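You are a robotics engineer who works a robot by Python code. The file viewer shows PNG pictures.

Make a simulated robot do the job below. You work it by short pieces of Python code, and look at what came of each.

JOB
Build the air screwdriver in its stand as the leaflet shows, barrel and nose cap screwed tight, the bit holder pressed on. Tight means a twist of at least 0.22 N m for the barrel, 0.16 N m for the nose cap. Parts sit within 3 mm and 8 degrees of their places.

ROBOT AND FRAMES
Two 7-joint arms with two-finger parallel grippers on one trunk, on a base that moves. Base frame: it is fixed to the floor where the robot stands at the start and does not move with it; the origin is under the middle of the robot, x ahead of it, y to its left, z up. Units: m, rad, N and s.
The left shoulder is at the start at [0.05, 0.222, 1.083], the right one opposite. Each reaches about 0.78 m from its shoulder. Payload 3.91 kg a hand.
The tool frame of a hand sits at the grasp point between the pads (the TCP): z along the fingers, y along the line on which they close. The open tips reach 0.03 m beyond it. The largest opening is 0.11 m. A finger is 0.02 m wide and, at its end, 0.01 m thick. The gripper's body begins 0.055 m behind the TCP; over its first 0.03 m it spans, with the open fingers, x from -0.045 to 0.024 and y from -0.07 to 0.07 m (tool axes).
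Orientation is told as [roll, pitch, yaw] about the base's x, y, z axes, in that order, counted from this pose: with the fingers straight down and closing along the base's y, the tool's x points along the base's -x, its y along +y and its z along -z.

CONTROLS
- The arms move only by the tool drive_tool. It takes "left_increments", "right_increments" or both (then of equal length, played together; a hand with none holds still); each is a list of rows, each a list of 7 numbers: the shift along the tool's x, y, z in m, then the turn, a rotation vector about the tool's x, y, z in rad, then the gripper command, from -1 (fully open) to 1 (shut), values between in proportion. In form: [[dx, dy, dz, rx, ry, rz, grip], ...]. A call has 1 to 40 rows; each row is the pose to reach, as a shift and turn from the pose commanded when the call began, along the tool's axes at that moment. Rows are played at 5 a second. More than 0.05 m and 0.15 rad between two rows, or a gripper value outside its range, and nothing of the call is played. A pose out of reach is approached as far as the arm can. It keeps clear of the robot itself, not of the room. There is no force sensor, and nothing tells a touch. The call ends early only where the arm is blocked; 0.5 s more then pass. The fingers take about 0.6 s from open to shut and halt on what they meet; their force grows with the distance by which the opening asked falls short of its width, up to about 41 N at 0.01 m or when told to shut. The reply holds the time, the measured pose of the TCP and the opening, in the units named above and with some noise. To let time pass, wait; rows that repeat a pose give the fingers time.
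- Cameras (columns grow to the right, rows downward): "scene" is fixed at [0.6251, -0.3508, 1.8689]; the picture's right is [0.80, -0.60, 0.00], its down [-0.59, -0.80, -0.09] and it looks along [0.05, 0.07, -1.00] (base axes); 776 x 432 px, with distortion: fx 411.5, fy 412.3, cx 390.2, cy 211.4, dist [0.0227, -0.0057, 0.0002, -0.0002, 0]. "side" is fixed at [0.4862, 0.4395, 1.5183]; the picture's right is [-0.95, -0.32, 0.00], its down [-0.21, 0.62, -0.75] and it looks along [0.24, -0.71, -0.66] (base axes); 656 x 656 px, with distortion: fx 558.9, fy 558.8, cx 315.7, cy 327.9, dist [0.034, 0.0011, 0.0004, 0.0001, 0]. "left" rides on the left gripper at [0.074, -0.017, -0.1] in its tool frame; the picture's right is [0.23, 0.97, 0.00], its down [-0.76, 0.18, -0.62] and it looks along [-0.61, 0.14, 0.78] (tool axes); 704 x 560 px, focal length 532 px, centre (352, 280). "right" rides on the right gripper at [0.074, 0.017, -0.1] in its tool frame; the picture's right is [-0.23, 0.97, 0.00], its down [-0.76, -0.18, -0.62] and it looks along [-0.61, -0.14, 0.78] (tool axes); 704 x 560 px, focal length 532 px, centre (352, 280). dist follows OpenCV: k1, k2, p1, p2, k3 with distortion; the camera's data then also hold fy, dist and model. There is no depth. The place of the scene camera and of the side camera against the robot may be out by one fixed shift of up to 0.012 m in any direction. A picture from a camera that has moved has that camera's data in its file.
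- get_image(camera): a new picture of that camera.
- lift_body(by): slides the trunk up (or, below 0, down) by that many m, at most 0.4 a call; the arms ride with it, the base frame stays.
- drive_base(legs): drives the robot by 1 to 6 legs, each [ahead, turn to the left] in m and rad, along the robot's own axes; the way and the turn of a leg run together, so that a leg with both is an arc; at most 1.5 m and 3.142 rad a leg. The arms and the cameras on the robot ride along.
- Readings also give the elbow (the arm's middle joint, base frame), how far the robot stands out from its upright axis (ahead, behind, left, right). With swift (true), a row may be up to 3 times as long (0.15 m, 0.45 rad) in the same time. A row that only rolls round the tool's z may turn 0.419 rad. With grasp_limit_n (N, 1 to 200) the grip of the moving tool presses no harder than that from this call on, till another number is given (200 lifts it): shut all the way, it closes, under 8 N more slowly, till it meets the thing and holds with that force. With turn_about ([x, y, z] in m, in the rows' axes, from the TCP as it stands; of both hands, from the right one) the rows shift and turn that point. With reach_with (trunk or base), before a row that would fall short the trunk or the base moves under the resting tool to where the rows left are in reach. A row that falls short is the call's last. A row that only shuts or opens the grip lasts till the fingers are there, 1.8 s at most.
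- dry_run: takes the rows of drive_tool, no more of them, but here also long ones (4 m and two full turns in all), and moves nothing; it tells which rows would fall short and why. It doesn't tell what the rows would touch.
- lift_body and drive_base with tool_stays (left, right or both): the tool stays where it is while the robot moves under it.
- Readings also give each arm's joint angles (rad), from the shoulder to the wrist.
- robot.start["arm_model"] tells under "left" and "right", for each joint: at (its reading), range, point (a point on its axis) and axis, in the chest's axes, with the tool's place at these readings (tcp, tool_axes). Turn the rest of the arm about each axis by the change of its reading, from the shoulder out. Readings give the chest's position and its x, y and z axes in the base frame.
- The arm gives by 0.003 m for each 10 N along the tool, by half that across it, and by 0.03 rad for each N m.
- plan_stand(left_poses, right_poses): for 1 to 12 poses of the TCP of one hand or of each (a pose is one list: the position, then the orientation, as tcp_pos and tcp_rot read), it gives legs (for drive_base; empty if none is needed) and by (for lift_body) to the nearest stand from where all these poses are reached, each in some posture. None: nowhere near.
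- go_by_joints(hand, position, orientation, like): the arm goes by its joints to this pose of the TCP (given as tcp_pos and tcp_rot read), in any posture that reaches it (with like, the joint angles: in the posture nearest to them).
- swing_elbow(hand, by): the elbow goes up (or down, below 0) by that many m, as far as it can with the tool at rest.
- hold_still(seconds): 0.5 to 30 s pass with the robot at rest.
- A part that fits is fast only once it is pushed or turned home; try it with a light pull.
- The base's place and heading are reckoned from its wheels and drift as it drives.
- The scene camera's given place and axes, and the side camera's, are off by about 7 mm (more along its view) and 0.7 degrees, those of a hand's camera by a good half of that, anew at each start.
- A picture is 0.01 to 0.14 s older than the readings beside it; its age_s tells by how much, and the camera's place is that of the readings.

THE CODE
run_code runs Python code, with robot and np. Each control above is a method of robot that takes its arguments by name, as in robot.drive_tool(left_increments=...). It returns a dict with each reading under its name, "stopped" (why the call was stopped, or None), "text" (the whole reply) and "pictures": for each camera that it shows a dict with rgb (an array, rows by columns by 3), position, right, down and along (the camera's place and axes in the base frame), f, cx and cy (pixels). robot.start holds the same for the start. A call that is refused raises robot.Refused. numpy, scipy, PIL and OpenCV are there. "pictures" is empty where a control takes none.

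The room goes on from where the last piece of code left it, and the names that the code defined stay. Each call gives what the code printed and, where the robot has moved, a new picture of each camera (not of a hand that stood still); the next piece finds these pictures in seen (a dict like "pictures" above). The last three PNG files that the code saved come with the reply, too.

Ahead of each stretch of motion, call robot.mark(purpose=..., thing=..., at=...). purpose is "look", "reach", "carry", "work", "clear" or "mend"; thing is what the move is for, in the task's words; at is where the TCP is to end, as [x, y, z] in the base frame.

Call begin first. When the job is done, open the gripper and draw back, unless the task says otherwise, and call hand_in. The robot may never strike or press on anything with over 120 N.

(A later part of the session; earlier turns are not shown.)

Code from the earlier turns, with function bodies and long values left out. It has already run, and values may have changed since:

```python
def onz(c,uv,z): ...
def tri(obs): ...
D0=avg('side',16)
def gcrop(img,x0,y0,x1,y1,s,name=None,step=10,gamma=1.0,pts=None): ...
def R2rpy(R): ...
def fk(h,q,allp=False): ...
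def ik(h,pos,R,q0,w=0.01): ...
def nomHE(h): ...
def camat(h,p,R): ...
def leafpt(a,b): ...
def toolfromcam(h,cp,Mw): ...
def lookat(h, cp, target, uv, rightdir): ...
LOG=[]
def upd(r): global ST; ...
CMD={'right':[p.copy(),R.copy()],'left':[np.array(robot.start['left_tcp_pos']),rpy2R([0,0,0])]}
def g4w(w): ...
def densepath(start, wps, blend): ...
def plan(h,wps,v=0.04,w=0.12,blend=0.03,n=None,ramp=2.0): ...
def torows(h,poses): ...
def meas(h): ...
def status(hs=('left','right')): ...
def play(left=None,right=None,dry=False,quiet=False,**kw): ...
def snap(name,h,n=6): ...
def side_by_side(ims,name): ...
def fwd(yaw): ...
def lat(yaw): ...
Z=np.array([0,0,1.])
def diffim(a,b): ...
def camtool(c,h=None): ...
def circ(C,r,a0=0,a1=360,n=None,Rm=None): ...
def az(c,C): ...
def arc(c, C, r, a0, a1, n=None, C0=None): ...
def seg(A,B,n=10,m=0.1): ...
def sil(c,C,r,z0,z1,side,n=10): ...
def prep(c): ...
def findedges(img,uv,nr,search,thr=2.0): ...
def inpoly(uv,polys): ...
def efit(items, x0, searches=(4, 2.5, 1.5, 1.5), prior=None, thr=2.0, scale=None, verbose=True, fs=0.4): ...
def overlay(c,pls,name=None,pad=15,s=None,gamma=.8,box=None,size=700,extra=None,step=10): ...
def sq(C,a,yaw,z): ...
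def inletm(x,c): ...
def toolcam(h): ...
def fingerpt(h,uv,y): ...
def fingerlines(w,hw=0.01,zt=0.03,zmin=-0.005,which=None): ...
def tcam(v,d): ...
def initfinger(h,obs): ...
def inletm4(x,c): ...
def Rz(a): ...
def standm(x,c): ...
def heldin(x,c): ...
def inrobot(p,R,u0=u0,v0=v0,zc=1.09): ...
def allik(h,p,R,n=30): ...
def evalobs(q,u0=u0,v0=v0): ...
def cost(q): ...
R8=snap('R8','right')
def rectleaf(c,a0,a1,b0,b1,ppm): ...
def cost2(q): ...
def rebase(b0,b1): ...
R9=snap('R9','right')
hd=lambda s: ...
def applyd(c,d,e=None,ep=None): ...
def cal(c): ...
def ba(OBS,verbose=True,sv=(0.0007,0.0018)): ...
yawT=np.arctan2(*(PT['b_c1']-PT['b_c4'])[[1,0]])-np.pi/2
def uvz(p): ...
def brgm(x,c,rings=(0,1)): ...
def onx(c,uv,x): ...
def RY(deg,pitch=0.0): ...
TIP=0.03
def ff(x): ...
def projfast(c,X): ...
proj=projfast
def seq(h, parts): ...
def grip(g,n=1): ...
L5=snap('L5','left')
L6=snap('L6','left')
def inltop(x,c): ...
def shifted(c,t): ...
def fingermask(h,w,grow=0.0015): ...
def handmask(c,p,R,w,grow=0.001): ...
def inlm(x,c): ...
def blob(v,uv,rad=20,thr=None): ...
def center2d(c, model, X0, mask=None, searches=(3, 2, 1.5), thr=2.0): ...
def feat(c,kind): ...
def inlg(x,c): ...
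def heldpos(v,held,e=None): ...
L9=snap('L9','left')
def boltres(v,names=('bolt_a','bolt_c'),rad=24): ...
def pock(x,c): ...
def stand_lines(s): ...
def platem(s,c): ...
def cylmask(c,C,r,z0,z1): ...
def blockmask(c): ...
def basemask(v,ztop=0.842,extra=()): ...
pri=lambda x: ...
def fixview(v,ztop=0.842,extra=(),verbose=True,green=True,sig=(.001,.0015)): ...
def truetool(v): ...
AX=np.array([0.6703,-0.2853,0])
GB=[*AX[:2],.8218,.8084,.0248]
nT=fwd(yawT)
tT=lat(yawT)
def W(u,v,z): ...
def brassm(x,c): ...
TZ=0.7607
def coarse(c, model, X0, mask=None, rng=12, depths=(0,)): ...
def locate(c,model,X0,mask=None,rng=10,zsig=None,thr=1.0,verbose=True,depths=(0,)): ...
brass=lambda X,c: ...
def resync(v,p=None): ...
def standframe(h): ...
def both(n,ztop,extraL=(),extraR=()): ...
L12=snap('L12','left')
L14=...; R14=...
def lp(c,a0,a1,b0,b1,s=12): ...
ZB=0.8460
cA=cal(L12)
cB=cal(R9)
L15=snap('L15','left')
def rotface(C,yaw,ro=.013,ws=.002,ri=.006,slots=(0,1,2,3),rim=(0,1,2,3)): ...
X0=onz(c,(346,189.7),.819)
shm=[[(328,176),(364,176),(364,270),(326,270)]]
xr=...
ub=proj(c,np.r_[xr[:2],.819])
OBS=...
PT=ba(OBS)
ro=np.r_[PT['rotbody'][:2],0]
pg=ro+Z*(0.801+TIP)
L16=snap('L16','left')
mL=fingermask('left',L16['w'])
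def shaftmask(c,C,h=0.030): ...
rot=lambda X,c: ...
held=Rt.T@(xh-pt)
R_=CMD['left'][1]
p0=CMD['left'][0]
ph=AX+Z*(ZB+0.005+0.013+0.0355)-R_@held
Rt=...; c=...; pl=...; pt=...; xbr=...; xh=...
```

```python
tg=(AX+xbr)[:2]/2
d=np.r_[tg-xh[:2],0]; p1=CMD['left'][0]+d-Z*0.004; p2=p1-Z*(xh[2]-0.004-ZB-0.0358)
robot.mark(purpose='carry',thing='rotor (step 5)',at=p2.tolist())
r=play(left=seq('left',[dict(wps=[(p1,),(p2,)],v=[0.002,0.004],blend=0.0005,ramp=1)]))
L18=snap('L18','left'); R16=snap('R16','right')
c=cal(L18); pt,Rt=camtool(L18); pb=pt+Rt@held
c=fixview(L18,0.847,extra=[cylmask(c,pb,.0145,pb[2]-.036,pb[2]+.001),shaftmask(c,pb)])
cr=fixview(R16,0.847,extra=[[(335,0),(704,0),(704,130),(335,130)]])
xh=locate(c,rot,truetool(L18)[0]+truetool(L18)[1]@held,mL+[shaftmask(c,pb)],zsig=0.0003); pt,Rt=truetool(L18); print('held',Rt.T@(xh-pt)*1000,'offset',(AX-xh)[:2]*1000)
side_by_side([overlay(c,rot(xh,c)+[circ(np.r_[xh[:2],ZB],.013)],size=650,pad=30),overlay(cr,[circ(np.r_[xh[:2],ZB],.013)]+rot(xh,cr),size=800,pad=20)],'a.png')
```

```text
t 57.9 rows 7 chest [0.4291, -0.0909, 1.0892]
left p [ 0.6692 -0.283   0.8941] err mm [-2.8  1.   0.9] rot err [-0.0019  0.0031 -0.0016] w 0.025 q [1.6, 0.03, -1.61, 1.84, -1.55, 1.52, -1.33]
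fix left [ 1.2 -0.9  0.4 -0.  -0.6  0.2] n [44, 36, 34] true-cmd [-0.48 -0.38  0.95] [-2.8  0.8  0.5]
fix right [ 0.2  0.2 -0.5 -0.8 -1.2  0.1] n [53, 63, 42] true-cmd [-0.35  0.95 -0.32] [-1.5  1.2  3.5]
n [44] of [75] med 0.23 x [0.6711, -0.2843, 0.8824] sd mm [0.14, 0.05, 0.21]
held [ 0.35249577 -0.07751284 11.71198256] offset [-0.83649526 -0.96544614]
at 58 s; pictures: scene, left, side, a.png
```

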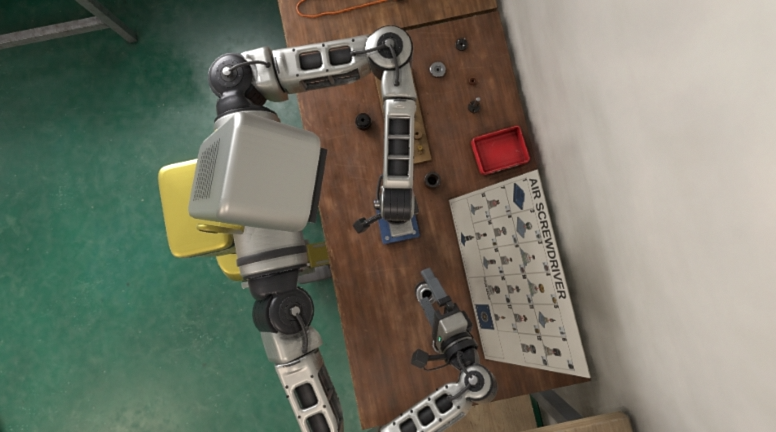

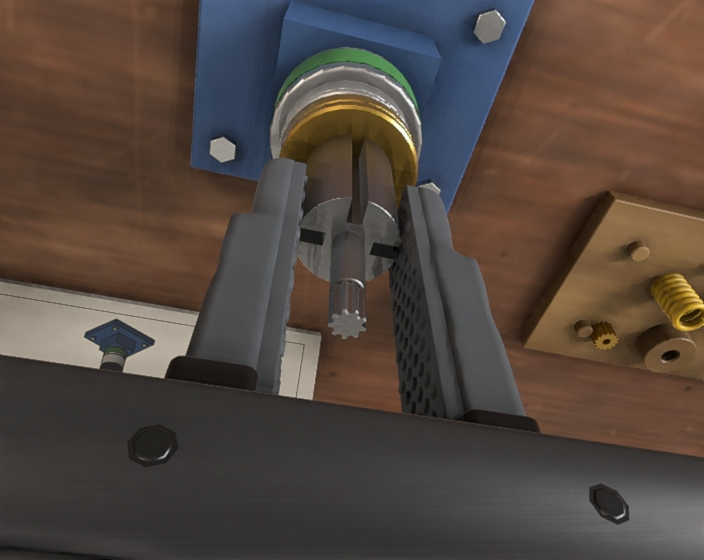

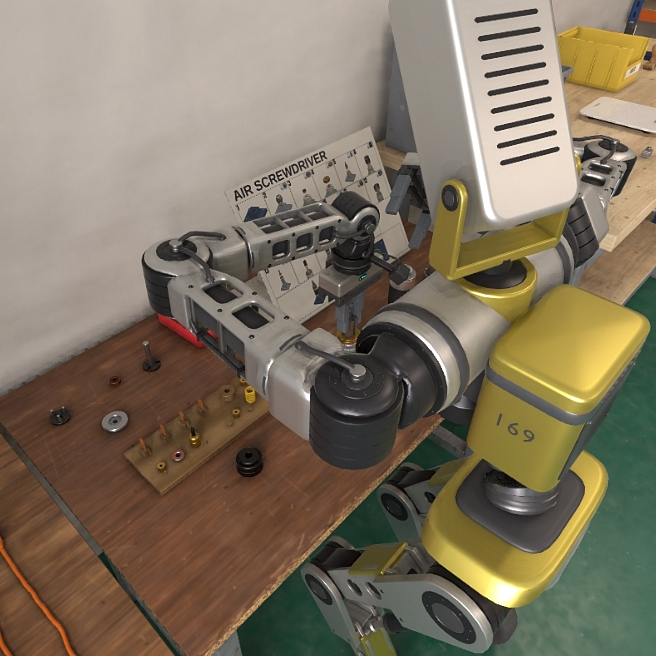

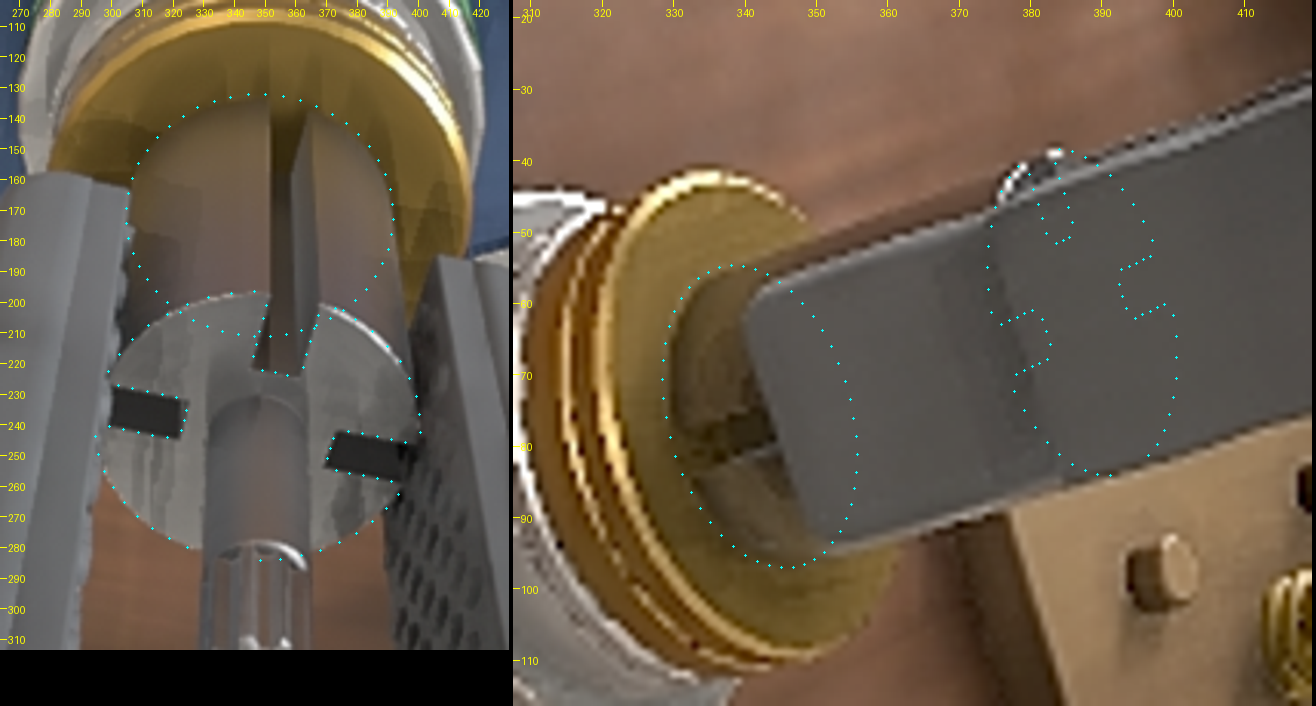

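```python
p1=CMD['left'][0]+np.array([-0.0007,-0.0009,-0.0006])
robot.mark(purpose='carry',thing='rotor (step 5)',at=p1.tolist())
r=play(left=[(p1,CMD['left'][1],1.0)]*2)
L19=snap('L19','left')
c=cal(L19); pt,Rt=camtool(L19); pb=pt+Rt@held
c=fixview(L19,0.847,extra=[cylmask(c,pb,.0145,pb[2]-.036,pb[2]+.001),shaftmask(c,pb)])
xh=locate(c,rot,truetool(L19)[0]+truetool(L19)[1]@held,mL+[shaftmask(c,pb)],zsig=0.0003); print('offset',(AX-xh)[:2]*1000)
p2=p1+Z*0.027
robot.mark(purpose='clear',thing='rotor (step 5)',at=p2.tolist())
r=play(left=seq('left',[grip(g4w(0.036),2),dict(wps=[(p2,None,g4w(0.05))],v=0.014,ramp=1)]))
L20=snap('L20','left'); R17=snap('R17','right')
c=cal(L20); pb=AX+Z*0.8817
c=fixview(L20,0.847,extra=[cylmask(c,pb,.0145,pb[2]-.036,pb[2]+.001),shaftmask(c,pb)])
cr=fixview(R17,0.847,extra=[[(335,0),(704,0),(704,130),(335,130)]])
xh=locate(c,rot,pb,[shaftmask(c,pb)]); print('offset',(AX-xh)[:2]*1000)
xbr=locate(c,brass,AX+Z*ZB,[cylmask(c,pb,.0145,pb[2]-.036,pb[2]+.001)],zsig=0.0003,rng=4); print('plate',(xbr-AX)*1000)
side_by_side([overlay(c,rot(xh,c)+[circ(np.r_[xh[:2],ZB],.013)],size=650,pad=40),overlay(cr,[circ(np.r_[xh[:2],ZB],.013)]+rot(xh,cr),size=800,pad=20)],'a.png')
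for s in LOG[-4:]: print(s['left_joint angles'])
```

```text
t 58.4 rows 2 chest [0.429, -0.0907, 1.0892]
left p [ 0.6691 -0.2832  0.8941] err mm [-2.2  1.7  1.5] rot err [ 0.0018  0.0014 -0.0016] w 0.025 q [1.6, 0.03, -1.61, 1.84, -1.55, 1.52, -1.33]
fix left [ 0.3 -1.  -0.1 -0.5 -0.5 -0.5] n [44, 36, 35] true-cmd [0.2  0.33 1.54] [-1.1  0.7  1.1]
n [46] of [75] med 0.21 x [0.6712, -0.2845, 0.8824] sd mm [0.14, 0.05, 0.21]
offset [-0.87217595 -0.79766859]
t 60.0 rows 5 chest [0.4292, -0.0909, 1.0891]
left p [ 0.6699 -0.2832  0.9177] err mm [-1.4  1.7 -1.9] rot err [-0.0001  0.0022 -0.0016] w 0.0499 q [1.64, 0.03, -1.56, 1.84, -1.5, 1.56, -1.34]
fix left [ 0.1 -0.6 -0.1 -1.1 -3.   0.1] n [43, 47, 34] true-cmd [ 0.07  0.43 -1.18] [-3.  -0.4  0.3]
fix right [ 0.3  0.6 -0.2 -1.4 -1.   0. ] n [53, 63, 42] true-cmd [-0.2   1.15 -0.21] [-2.   1.7  3.4]
n [71] of [75] med 0.22 x [0.6711, -0.2845, 0.8823] sd mm [0.15, 0.05, 0.28]
offset [-0.83904746 -0.82654991]
n [64] of [103] med 0.21 x [0.6713, -0.2846, 0.8462] sd mm [0.09, 0.04, 0.27]
plate [1.02767562e+00 6.92457277e-01 8.46227741e+02]
[1.63, 0.017, -1.576, 1.831, -1.513, 1.55, -1.332]
[1.6, 0.031, -1.611, 1.843, -1.553, 1.52, -1.333]
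[1.6, 0.028, -1.613, 1.84, -1.552, 1.524, -1.333]
[1.641, 0.03, -1.564, 1.84, -1.501, 1.56, -1.335]
at 60 s; pictures: scene, left, side, a.png
```

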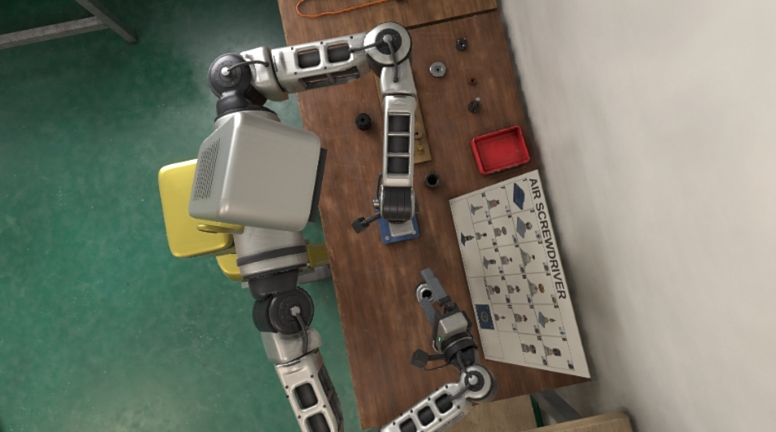

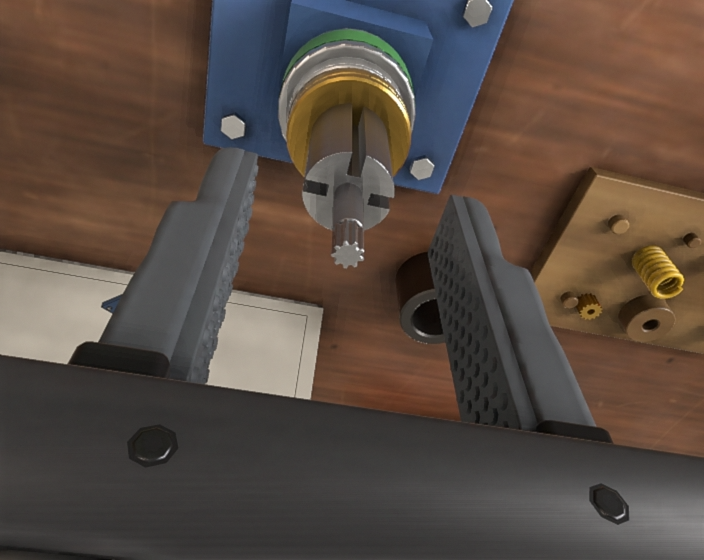

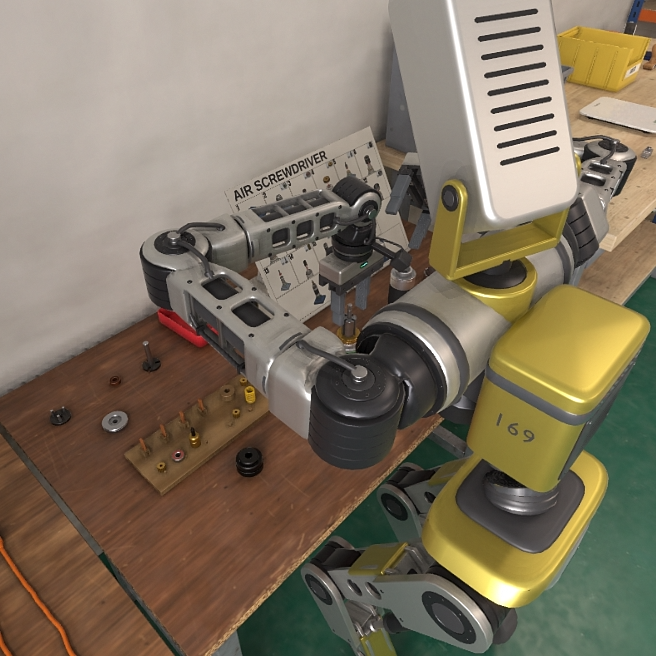

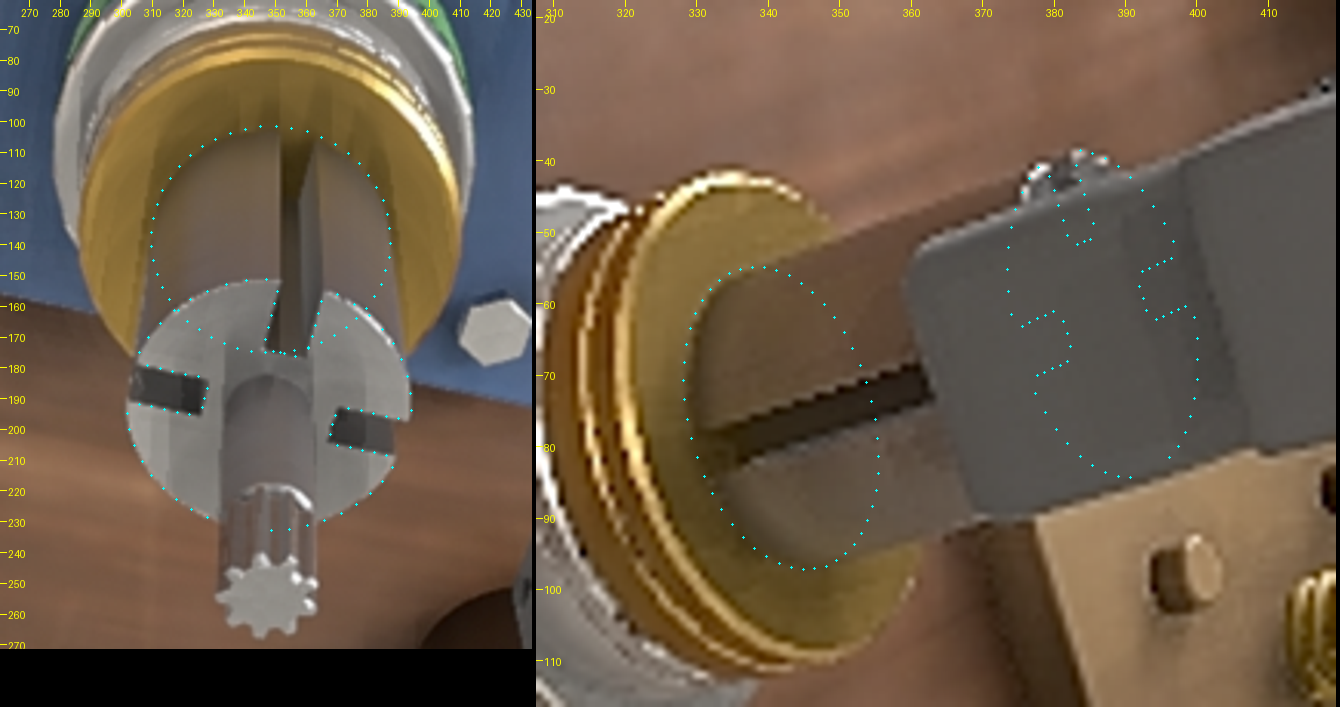

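```python
def stackmask(c,top=.8823): return [cylmask(c,AX,.0225,.832,.847),cylmask(c,AX,.0155,.846,top),cylmask(c,AX,.006,top,top+.031)]
for vl,vr in [(L14,R14),(L20,R17)]:
    c=fixview(vl,0.847,extra=stackmask(cal(vl)),green=False); cr=fixview(vr,0.847,extra=[[(335,0),(704,0),(704,130),(335,130)]],green=False)
    xg=efit([(feat(c,'green'),lambda x,c:inlg([*x,*GB[2:]],c)),(feat(cr,'green'),lambda x,c:inlg([*x,*GB[2:]],c))],GB[:2],searches=(3,2,1.5)); print('inlet',(xg-AX[:2])*1000)
    xbr=efit([(c,brass,stackmask(c)[1:] if vl is L20 else None),(cr,brass,[[(327,50),(704,-50),(704,130),(327,100)]])],AX+Z*ZB+(np.array([.001,.0007,0]) if vl is L20 else 0),searches=(2,1.5),thr=1); print('plate',(xbr-AX)*1000)
xh=locate(c,rot,pb,[shaftmask(c,pb)]); print('rotor',(xh-AX)*1000)
# cylinder
def cylm(x,c):
    C=np.array(x[:3]); ro_,ri=x[3:5]
    return [arc(c,C,ro_-.0008,115,245),circ(C,ri),sil(c,C,ro_,TZ+.004,C[2]-.003,1),sil(c,C,ro_,TZ+.004,C[2]-.003,-1),arc(c,[C[0],C[1],x[5]],ro_,-60,60)]
cs=[cal(L14),cal(L9),cal(R9),cal(R8)]
xc=efit([(k,cylm) for k in cs],[*PT['cyl'],.021,.015,TZ],searches=(4,3,2,1.5),thr=1)
side_by_side([overlay(k,cylm(xc,k),size=480) for k in cs[:3]],'a.png')
```

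```text
fix left [ 0.7 -0.1 -0.2  0.1 -0.3  0.6] n [32, 18] true-cmd [-0.48  0.53 -0.09] [3.9 0.2 0.2]
fix right [ 0.4  0.  -0.6  0.1 -0.3  0. ] n [53, 63] true-cmd [-0.04  0.81 -0.58] [-0.6  2.3  3.4]
n [29, 42] of [42, 42] med 0.21 x [0.6702, -0.2855] sd mm [0.04, 0.04]
inlet [-0.07058116 -0.16498816]
n [101, 48] of [103, 103] med 0.24 x [0.6706, -0.2857, 0.8461] sd mm [0.07, 0.03, 0.09]
plate [ 2.71263458e-01 -4.38719668e-01  8.46138591e+02]
fix left [ 0.6 -0.7  0.2 -0.6 -0.7  0.3] n [43, 47] true-cmd [ 0.43  0.35 -1.14] [-2.5  1.9  0.5]
fix right [ 0.5  0.1 -0.7  0.2 -0.3 -0. ] n [53, 63] true-cmd [-0.03  0.78 -0.59] [-0.4  2.4  3.4]
n [35, 42] of [42, 42] med 0.31 x [0.6703, -0.2857] sd mm [0.05, 0.07]
inlet [ 0.02310657 -0.43965854]
n [62, 59] of [103, 103] med 0.24 x [0.6715, -0.2847, 0.8461] sd mm [0.04, 0.04, 0.1]
plate [1.23333700e+00 6.21473572e-01 8.46113193e+02]
n [71] of [75] med 0.22 x [0.6715, -0.2845, 0.8823] sd mm [0.15, 0.05, 0.28]
rotor [1.15309424e+00 7.55607696e-01 8.82294462e+02]
n [106, 103, 104, 106] of [106, 106, 106, 106] med 0.28 x [0.805, -0.2628, 0.7961, 0.0207, 0.0136, 0.7614] sd mm [0.09, 0.03, 0.07, 0.04, 0.04, 0.1]
at 60 s; pictures: a.png
```

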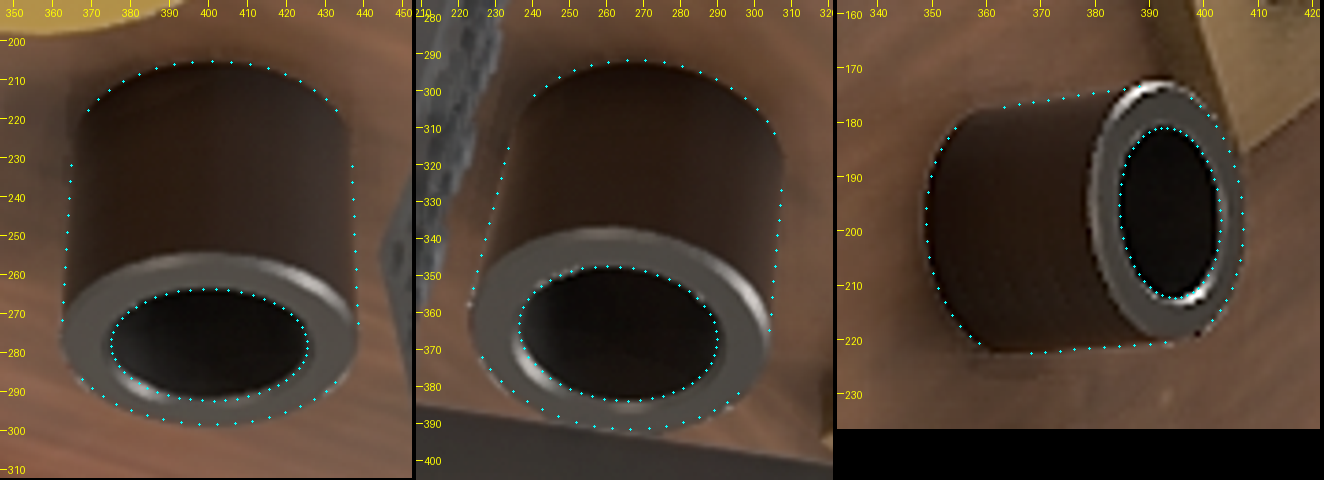

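```python
ROT=np.array([0.6714,-0.2845,0.8823]); CY=xc.copy()
resync(L20,camtool(L20)[0]*0+truetool(L20)[0])
cy=np.r_[xc[:2],0]; ph=cy+Z*(0.808+TIP); p0=CMD['left'][0]
robot.mark(purpose='reach',thing='cylinder (step 6)',at=ph.tolist())
pl=plan('left',[(p0+0.035*nT+Z*0.012,None,g4w(.056)),(cy+Z*0.885,None,g4w(.058)),(ph,)],v=[0.025,0.04,0.018],blend=[0.012,0.025])
r=play(left=pl); L21=snap('L21','left'); c=cal(L21)
cyl=lambda X,c: cylm([*X,CY[3],CY[4],X[2]-(CY[2]-CY[5])],c)[:2]+[arc(c,X-Z*(CY[2]-CY[5]),CY[3],-60,60)]+[sil(c,X,CY[3],X[2]-.03,X[2]-.003,s) for s in(-1,1)]
xh=locate(c,cyl,CY[:3],fingermask('left',L21['w']),zsig=0.0007)
overlay(c,cyl(xh,c),'a.png',size=700)
```

```text
t 62.2 rows 9 chest [0.4293, -0.0909, 1.0891]
left p [ 0.8043 -0.2615  0.8379] err mm [-0.7  1.3 -0.1] rot err [ 0.0004  0.0031 -0.0016] w 0.0572 q [1.5, 0.26, -1.68, 1.65, -1.65, 1.45, -1.75]
n [103] of [106] med 0.44 x [0.8046, -0.2619, 0.7968] sd mm [0.08, 0.03, 0.14]
at 62 s; pictures: scene, left, side, a.png
```

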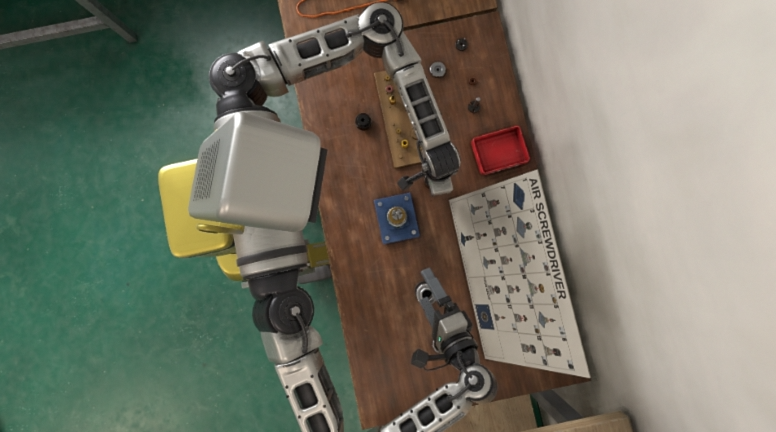

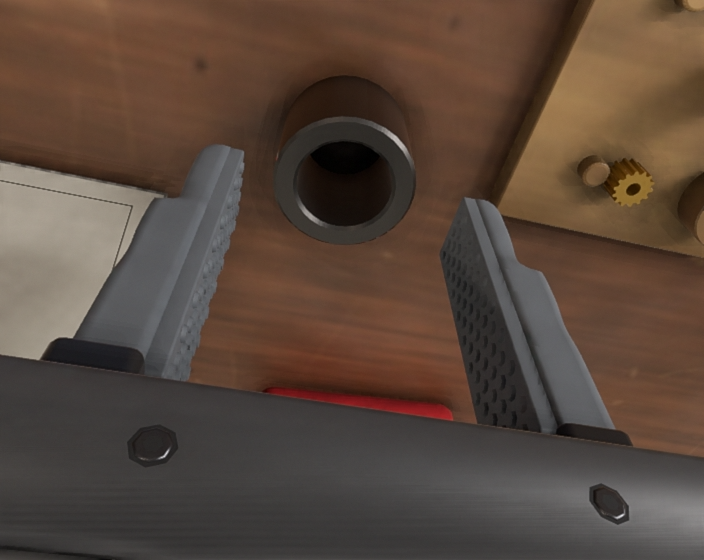

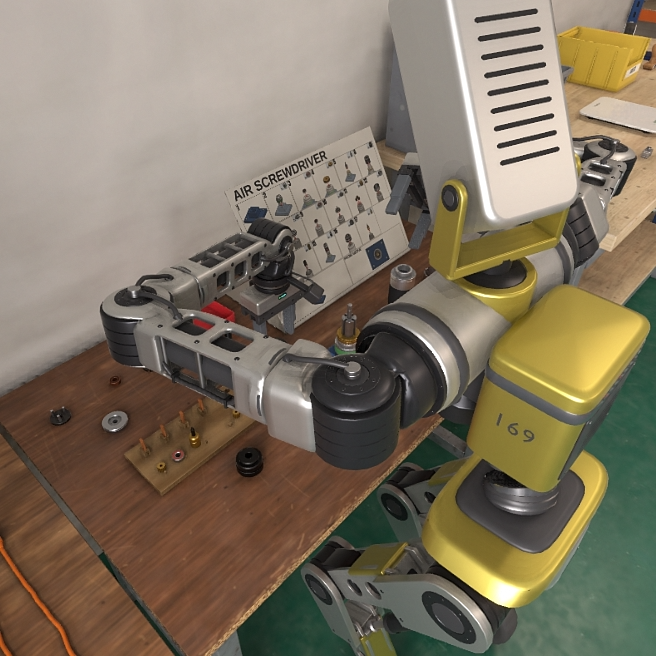

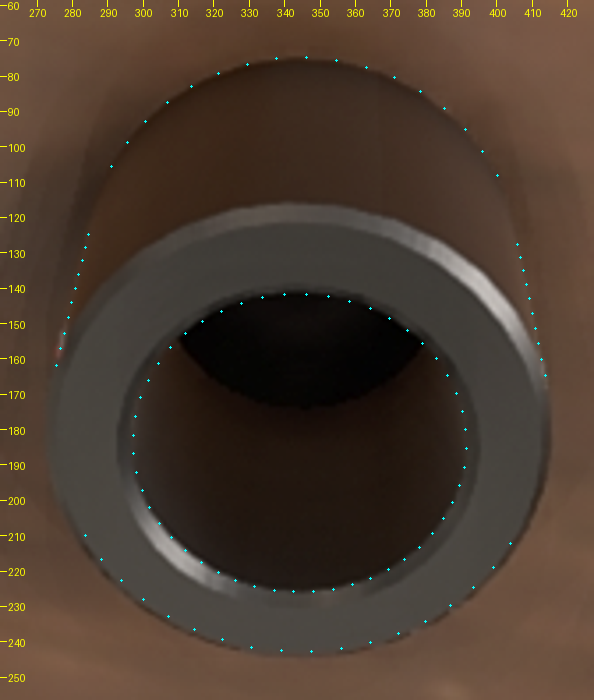

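```python
def cylm2(x,c):
    C=np.array(x[:3]); ro_,ri=x[3:5]
    return [arc(c,C,ro_-.001,-70,70),arc(c,C-Z*.001,ro_,-70,70),arc(c,C,ro_-.0008,120,240),arc(c,C-Z*.001,ri,60,300),arc(c,C,ri+.001,70,290),arc(c,C-Z*x[5],ro_,-50,50)]
xc=efit([(c,cylm2)],[*xh,.021,.014,.035],searches=(2.5,2,1.5),thr=.8,prior=lambda x:[(x[3]-.021)*2e4])
CY=xc.copy(); cyl=lambda X,c: cylm2([*X,*CY[3:]],c)
resync(L21)
pg=np.r_[xc[:2],xc[2]-0.024+TIP]; print('shift',((pg-CMD['left'][0])*1000).round(1))
robot.mark(purpose='reach',thing='cylinder (step 6)',at=pg.tolist())
r=play(left=seq('left',[dict(wps=[(pg+Z*0.022,),(pg,None,g4w(0.052))],v=0.01,blend=0.004),grip(None),grip(1.0)]),grasp_limit_n=20)
L22=snap('L22','left'); c=cal(L22); mL=fingermask('left',L22['w'])
xh=locate(c,cyl,xc[:3],mL,thr=.8)
pt,Rt=camtool(L22); held=Rt.T@(xh-pt); print('held',held*1000,pt-CMD['left'][0])
im0=overlay(c,cyl(xh,c),size=500)
standframe('left')
R_=CMD['left'][1]; p0=CMD['left'][0]
ph=ROT+Z*(0.005+0.036)-R_@held
if 0.039<L22['w']<0.043:
    robot.mark(purpose='carry',thing='cylinder (step 6)',at=ph.tolist())
    pl=plan('left',[(p0+Z*0.10,),(ph+Z*0.042+0.04*W(1,.6,0),),(ph+Z*0.04,),(ph,)],v=[0.03,0.04,0.025,0.012],blend=[0.04,0.02,0.006])
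    r=play(left=pl)
    L23=snap('L23','left'); R18=snap('R18','right')
    c=cal(L23); pt,Rt=camtool(L23); pb=pt+Rt@held
    c=fixview(L23,0.847,extra=[cylmask(c,pb,.0225,pb[2]-.037,pb[2]+.001)],green=False)
    cr=fixview(R18,0.847,extra=[[(335,0),(704,0),(704,130),(335,130)]],green=False)
    xh=locate(c,cyl,pb,mL,thr=.8); pt,Rt=truetool(L23); print('held',Rt.T@(xh-pt)*1000,'offset',(ROT-xh)[:2]*1000)
    side_by_side([im0,overlay(cr,[circ(xh-Z*.001,.021),circ(xh-Z*.035,.021),circ(np.r_[ROT[:2],ZB],.013)],size=800,pad=20)],'a.png')
```

```text
n [134] of [136] med 0.24 x [0.8051, -0.2621, 0.7967, 0.021, 0.0138, 0.0353] sd mm [0.1, 0.03, 0.21, 0.02, 0.04, 0.18]
shift [  0.4  -1.3 -35.6]
t 64.4 rows 8 chest [0.4292, -0.0909, 1.0891]
left p [ 0.8016 -0.2635  0.8025] err mm [-3.5 -1.4 -0.2] rot err [ 0.0022  0.0023 -0.0016] w 0.0414 q [1.44, 0.25, -1.72, 1.61, -1.71, 1.4, -1.76]
n [121] of [136] med 0.23 x [0.8054, -0.2645, 0.7962] sd mm [0.05, 0.03, 0.08]
held [-0.44532475 -0.06696091  6.11223714] [-0.00010571 -0.00213016 -0.00036791]
t 67.3 rows 13 chest [0.4293, -0.091, 1.0891]
left p [ 0.6698 -0.2826  0.9286] err mm [-1.2  1.7 -0.8] rot err [ 0.0022  0.0023 -0.0016] w 0.0413 q [1.66, 0.03, -1.54, 1.84, -1.48, 1.58, -1.34]
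fix left [ 0.7  0.3  0.5 -0.1 -0.4  0.2] n [39, 36] true-cmd [ 0.59  0.46 -0.47] [1.2 1.9 0.5]
fix right [ 0.5  0.1 -0.7  0.1 -0.3 -0.1] n [53, 63] true-cmd [ 0.04  0.8  -0.69] [-0.6  2.5  3.2]
n [122] of [136] med 0.21 x [0.672, -0.284, 0.9228] sd mm [0.06, 0.03, 0.08]
held [-0.42989247 -0.02609136  6.11533928] offset [-0.58459683 -0.51301189]
at 67 s; pictures: scene, left, side, a.png
```

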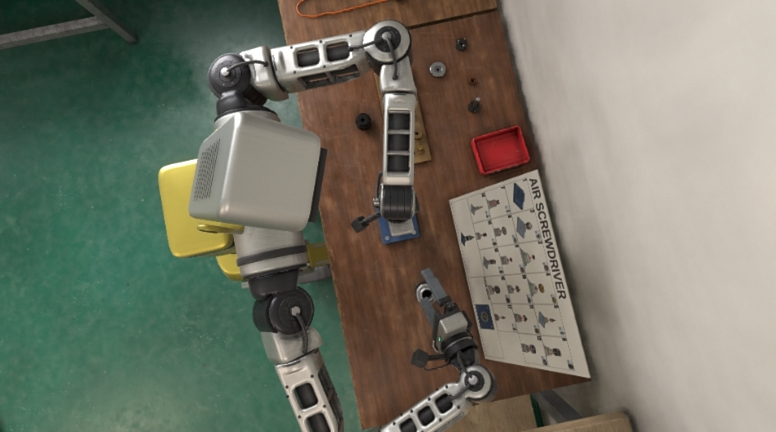

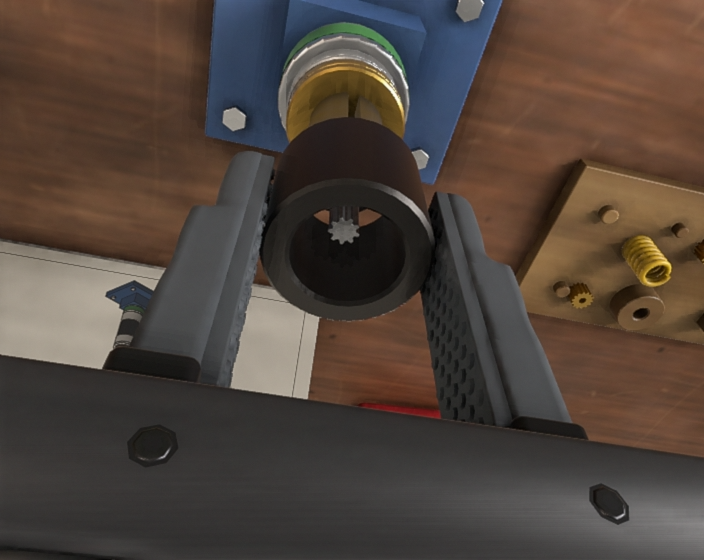

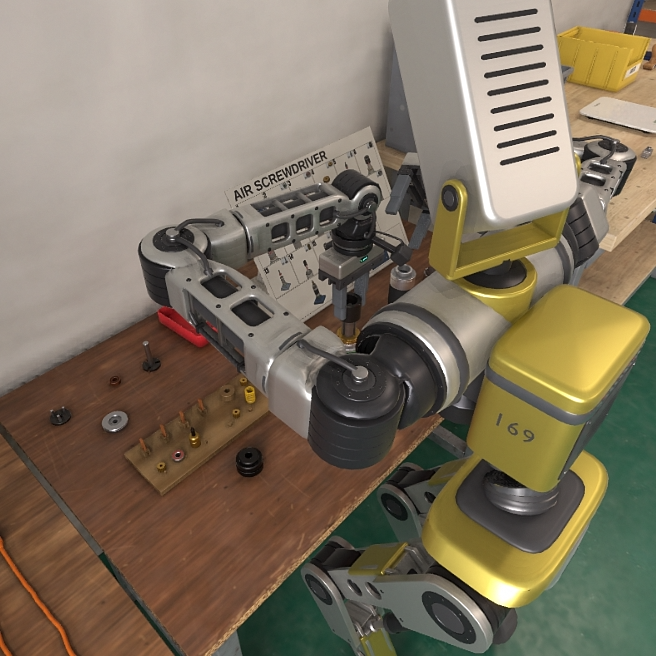

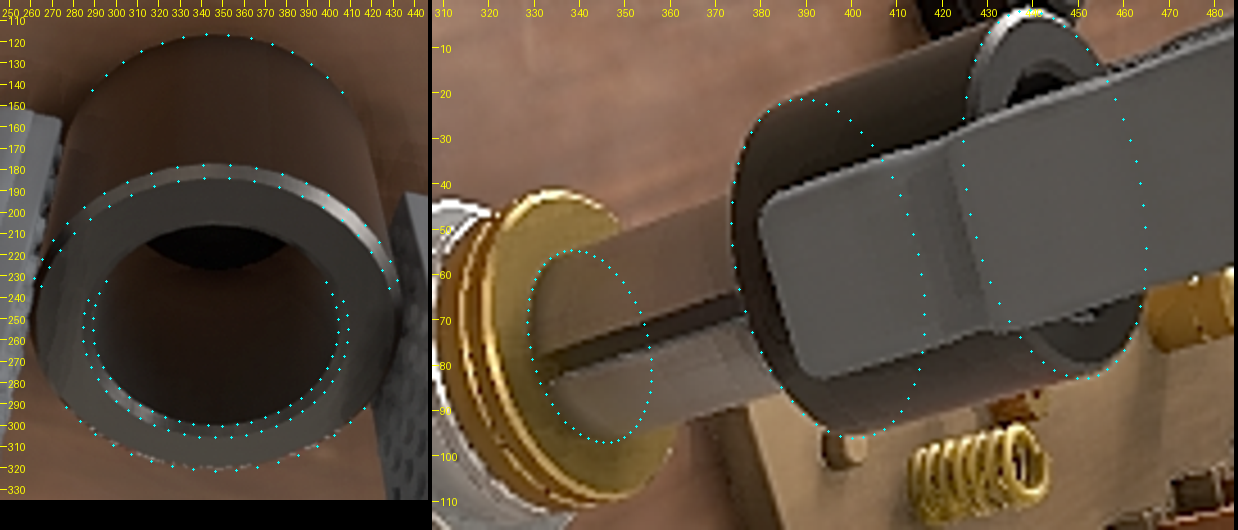

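```python
p1=CMD['left'][0]+np.r_[(ROT-xh)[:2],0]-Z*0.004
dz=xh[2]-0.004-0.036-ZB-0.002
p2=p1-Z*(dz-0.002); toax=np.r_[(AX-ROT)[:2],0]; p3=p2-Z*0.002+toax*(1+0.0006/np.linalg.norm(toax))
robot.mark(purpose='carry',thing='cylinder (step 6)',at=p3.tolist())
r=play(left=seq('left',[dict(wps=[(p1,),(p2,),(p3,)],v=[0.002,0.006,0.0015],blend=0.0005,ramp=1)]))
def look(nl,nr,ztop,extra,rmask=335):
    vl=snap(nl,'left'); vr=snap(nr,'right')
    c=fixview(vl,ztop,extra=extra(cal(vl)),green=False); cr=fixview(vr,ztop,extra=[[(rmask,0),(704,0),(704,130),(rmask,130)]],green=False,verbose=False)
    return vl,vr,c,cr
pb=AX+Z*(ZB+.038)
L24,R19,c,cr=look('L24','R19',0.847,lambda c:[cylmask(c,pb,.024,ZB,pb[2]+.002)])
mL=fingermask('left',L24['w'])
xh=locate(c,cyl,truetool(L24)[0]+truetool(L24)[1]@held,mL+[shaftmask(c,ROT)],thr=.8,rng=4); print('cyl',(xh-AX)*1000)
rotr=lambda X,c: rotface(X,yawT,slots=(1,3),rim=(0,3))
xr=locate(c,rotr,ROT,[shaftmask(c,ROT)],zsig=.0002,rng=6,thr=.6); print('rotor',(xr-AX)*1000)
side_by_side([overlay(c,cyl(xh,c)+rotr(xr,c),size=750,gamma=.55),overlay(cr,[circ(xh-Z*.001,.021),circ(AX+Z*(ZB-.001),.021)],size=650,pad=20)],'a.png')
```

```text
t 69.8 rows 11 chest [0.4293, -0.0909, 1.0891]
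left p [ 0.667  -0.2848  0.8913] err mm [-1.9  1.1  0.7] rot err [ 0.0018 -0.0008  0.0004] w 0.0413 q [1.6, 0.02, -1.62, 1.83, -1.56, 1.52, -1.33]
fix left [ 1.1 -0.6  0.7 -1.  -0.2  0.3] n [37, 26] true-cmd [ 0.5  -0.   -0.01] [0.8 2.3 0.9]
n [104] of [136] med 0.22 x [0.6697, -0.2861, 0.8845] sd mm [0.06, 0.03, 0.09]
cyl [-6.02916797e-01 -8.19795402e-01  8.84521457e+02]
n [38] of [44] med 0.19 x [0.6703, -0.2853, 0.8821] sd mm [0.16, 0.05, 0.21]
rotor [ 7.67479153e-03 -1.52855996e-03  8.82141224e+02]
at 70 s; pictures: scene, left, side, a.png
```

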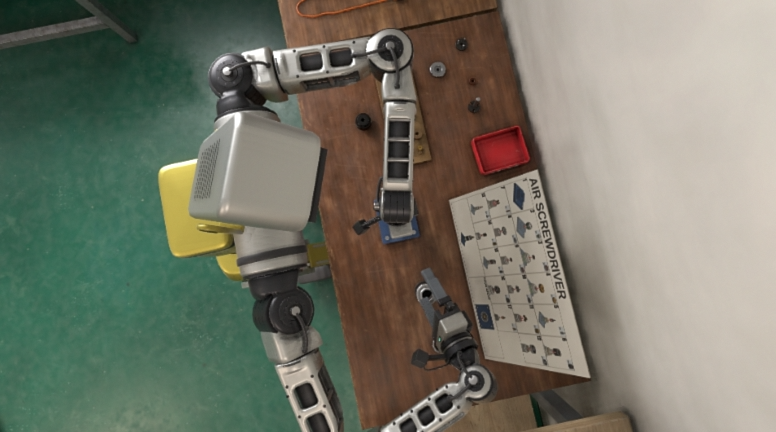

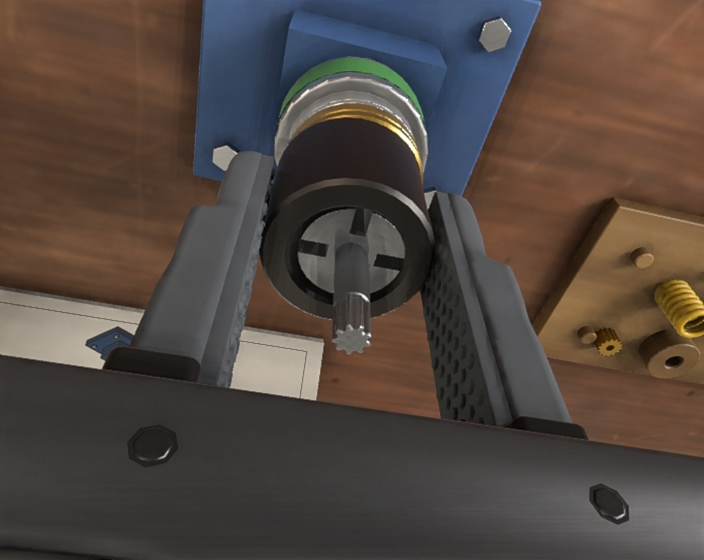

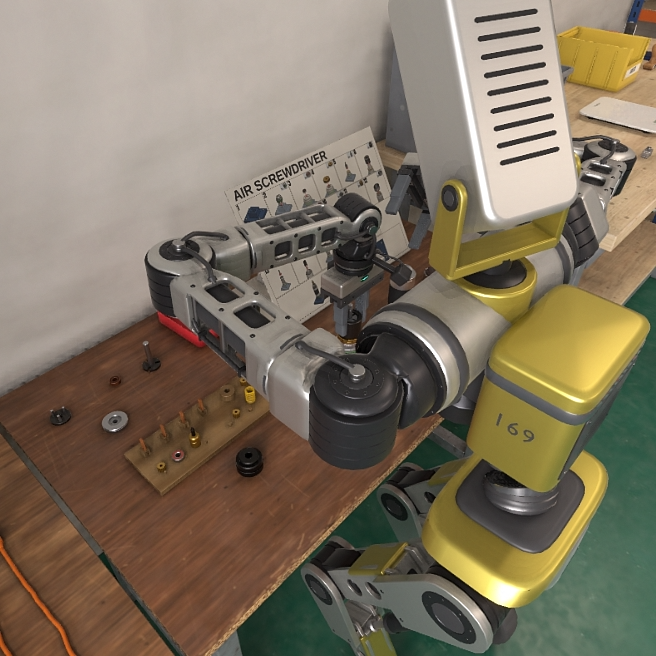

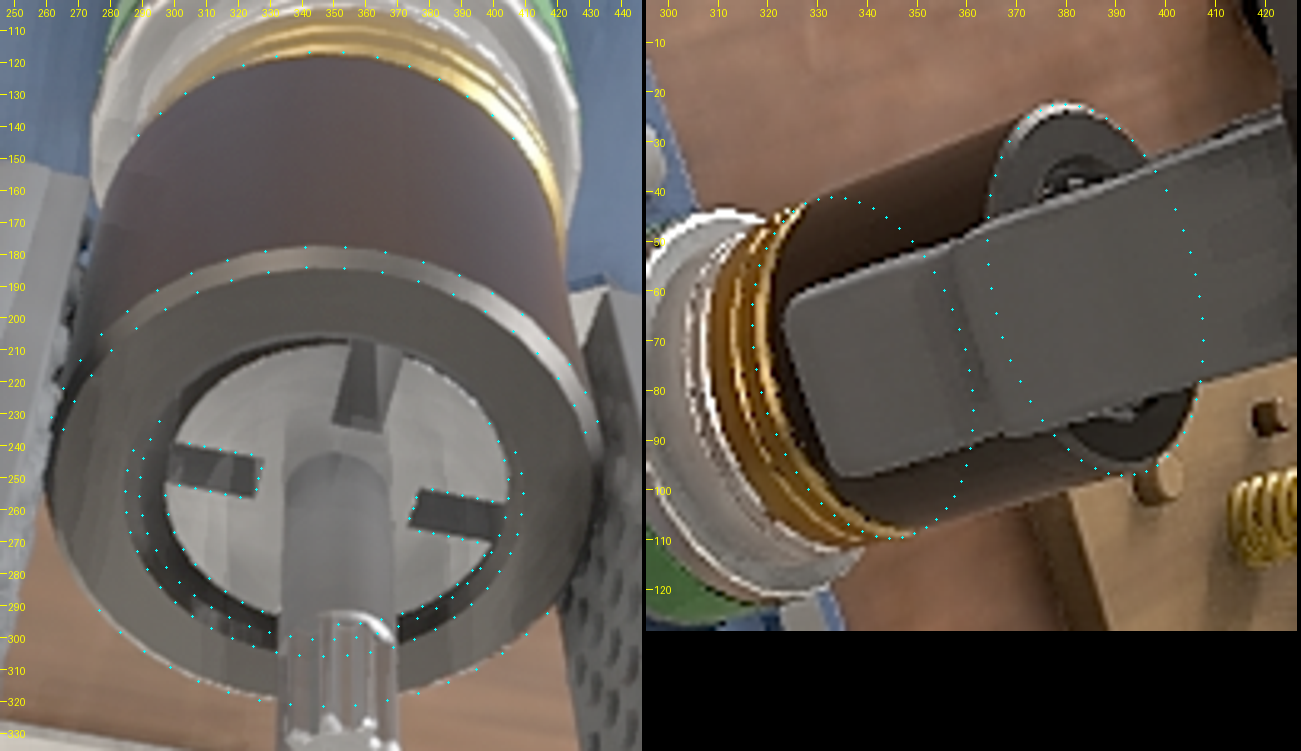

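```python
ROT=np.r_[xr[:2],0.8822]
p1=CMD['left'][0]+np.r_[(ROT-xh)[:2],0]-Z*0.0012
robot.mark(purpose='carry',thing='cylinder (step 6)',at=p1.tolist())
r=play(left=seq('left',[dict(wps=[(p1,)],v=0.001,ramp=1)]))
L25,R20,c,cr=look('L25','R20',0.847,lambda c:[cylmask(c,pb,.024,ZB,pb[2]+.002)])
xh=locate(c,cyl,truetool(L25)[0]+truetool(L25)[1]@held,mL+[shaftmask(c,ROT)],thr=.8,rng=4); print('cyl',(xh-AX)*1000)
xr=locate(c,rotr,ROT,[shaftmask(c,ROT)],zsig=.0002,rng=6,thr=.6); print('rotor',(xr-AX)*1000)
```

```text
t 70.7 rows 3 chest [0.4293, -0.0909, 1.0891]
left p [ 0.6681 -0.2849  0.8898] err mm [-1.4  0.2  0.4] rot err [0.     0.     0.0004] w 0.0413 q [1.59, 0.02, -1.62, 1.84, -1.56, 1.52, -1.33]
fix left [ 0.8  0.  -0.6 -0.4 -0.1  1. ] n [38, 28] true-cmd [0.34 0.15 0.06] [-1.   4.5  0.3]
n [102] of [136] med 0.24 x [0.6702, -0.2852, 0.8833] sd mm [0.06, 0.03, 0.1]
cyl [-9.47148538e-02  9.06243188e-02  8.83296430e+02]
n [41] of [44] med 0.17 x [0.6703, -0.2851, 0.8822] sd mm [0.13, 0.04, 0.16]
rotor [2.69278408e-02 1.97754233e-01 8.82224530e+02]
at 71 s; pictures: scene, side
```

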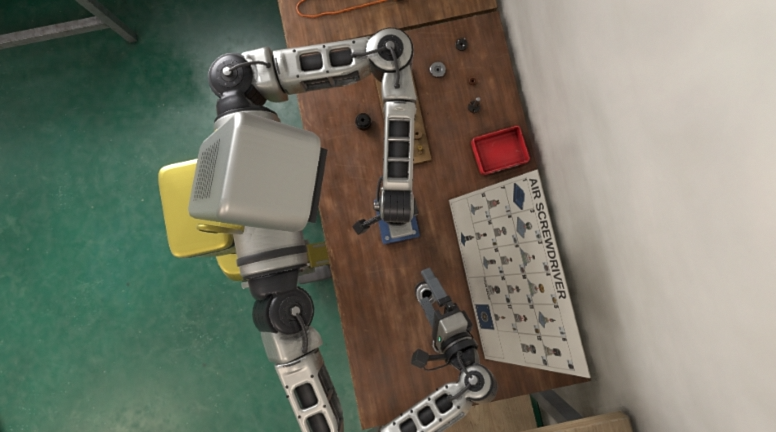

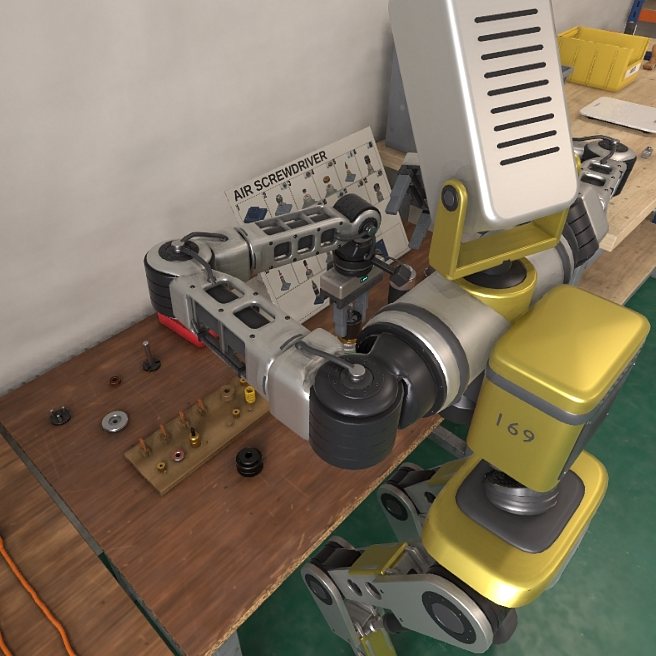

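```python
p1=CMD['left'][0]-Z*0.0008; p2=p1+Z*0.033
robot.mark(purpose='clear',thing='cylinder (step 6)',at=p2.tolist())
r=play(left=seq('left',[[(p1,None,1.0)]*2,grip(g4w(0.052),2),dict(wps=[(p2,None,g4w(0.052))],v=0.016,ramp=1)]))
pb=AX+Z*(ZB+.036)
L26,R21,c,cr=look('L26','R21',0.847,lambda c:[cylmask(c,pb,.024,ZB,pb[2]+.002),shaftmask(c,ROT)])
xh=locate(c,cyl,AX+Z*.8824,[shaftmask(c,ROT)],thr=.8,rng=4); print('cyl',(xh-AX)*1000)
xr=efit([(c,lambda x,c:rotface(x[:3],x[3],slots=(1,2,3)),[shaftmask(c,ROT)])],[*ROT,yawT],searches=(2.5,2,1.5),scale=[1e-3]*3+[.02],thr=.8,prior=lambda x:[(x[2]-.8822)*2000]); print('rotor',(xr[:3]-AX)*1000,np.degrees(xr[3]-yawT))
overlay(c,cyl(xh,c)+rotface(xr[:3],xr[3]),'a.png',size=700,gamma=.55)
side_by_side([gcrop(L5['rgb'],100,100,210,220,6,gamma=.6),gcrop(L15['rgb'],465,130,535,225,7.5,gamma=.6)],'b.png')
```

```text
t 72.9 rows 8 chest [0.4293, -0.0909, 1.0891]
left p [ 0.667  -0.2836  0.9212] err mm [-2.5  1.5 -0.4] rot err [0.     0.     0.0004] w 0.0521 q [1.64, 0.03, -1.56, 1.84, -1.49, 1.57, -1.33]
fix left [ 1.9 -0.3 -0.4 -0.9 -0.3  0.5] n [40, 37] true-cmd [ 0.25  0.55 -0.92] [1.6 3.4 1.3]
n [119] of [136] med 0.28 x [0.6703, -0.2855, 0.8825] sd mm [0.07, 0.04, 0.15]
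cyl [-8.13427334e-03 -2.29670229e-01  8.82458459e+02]
n [71] of [75] med 0.26 x [0.6701, -0.2854, 0.8823, -0.4321] sd mm [0.1, 0.03, 0.18, 4.05]
rotor [-1.73035470e-01 -7.78733385e-02  8.82324716e+02] 0.2460150166068529
at 73 s; pictures: scene, left, side, a.png, b.png
```

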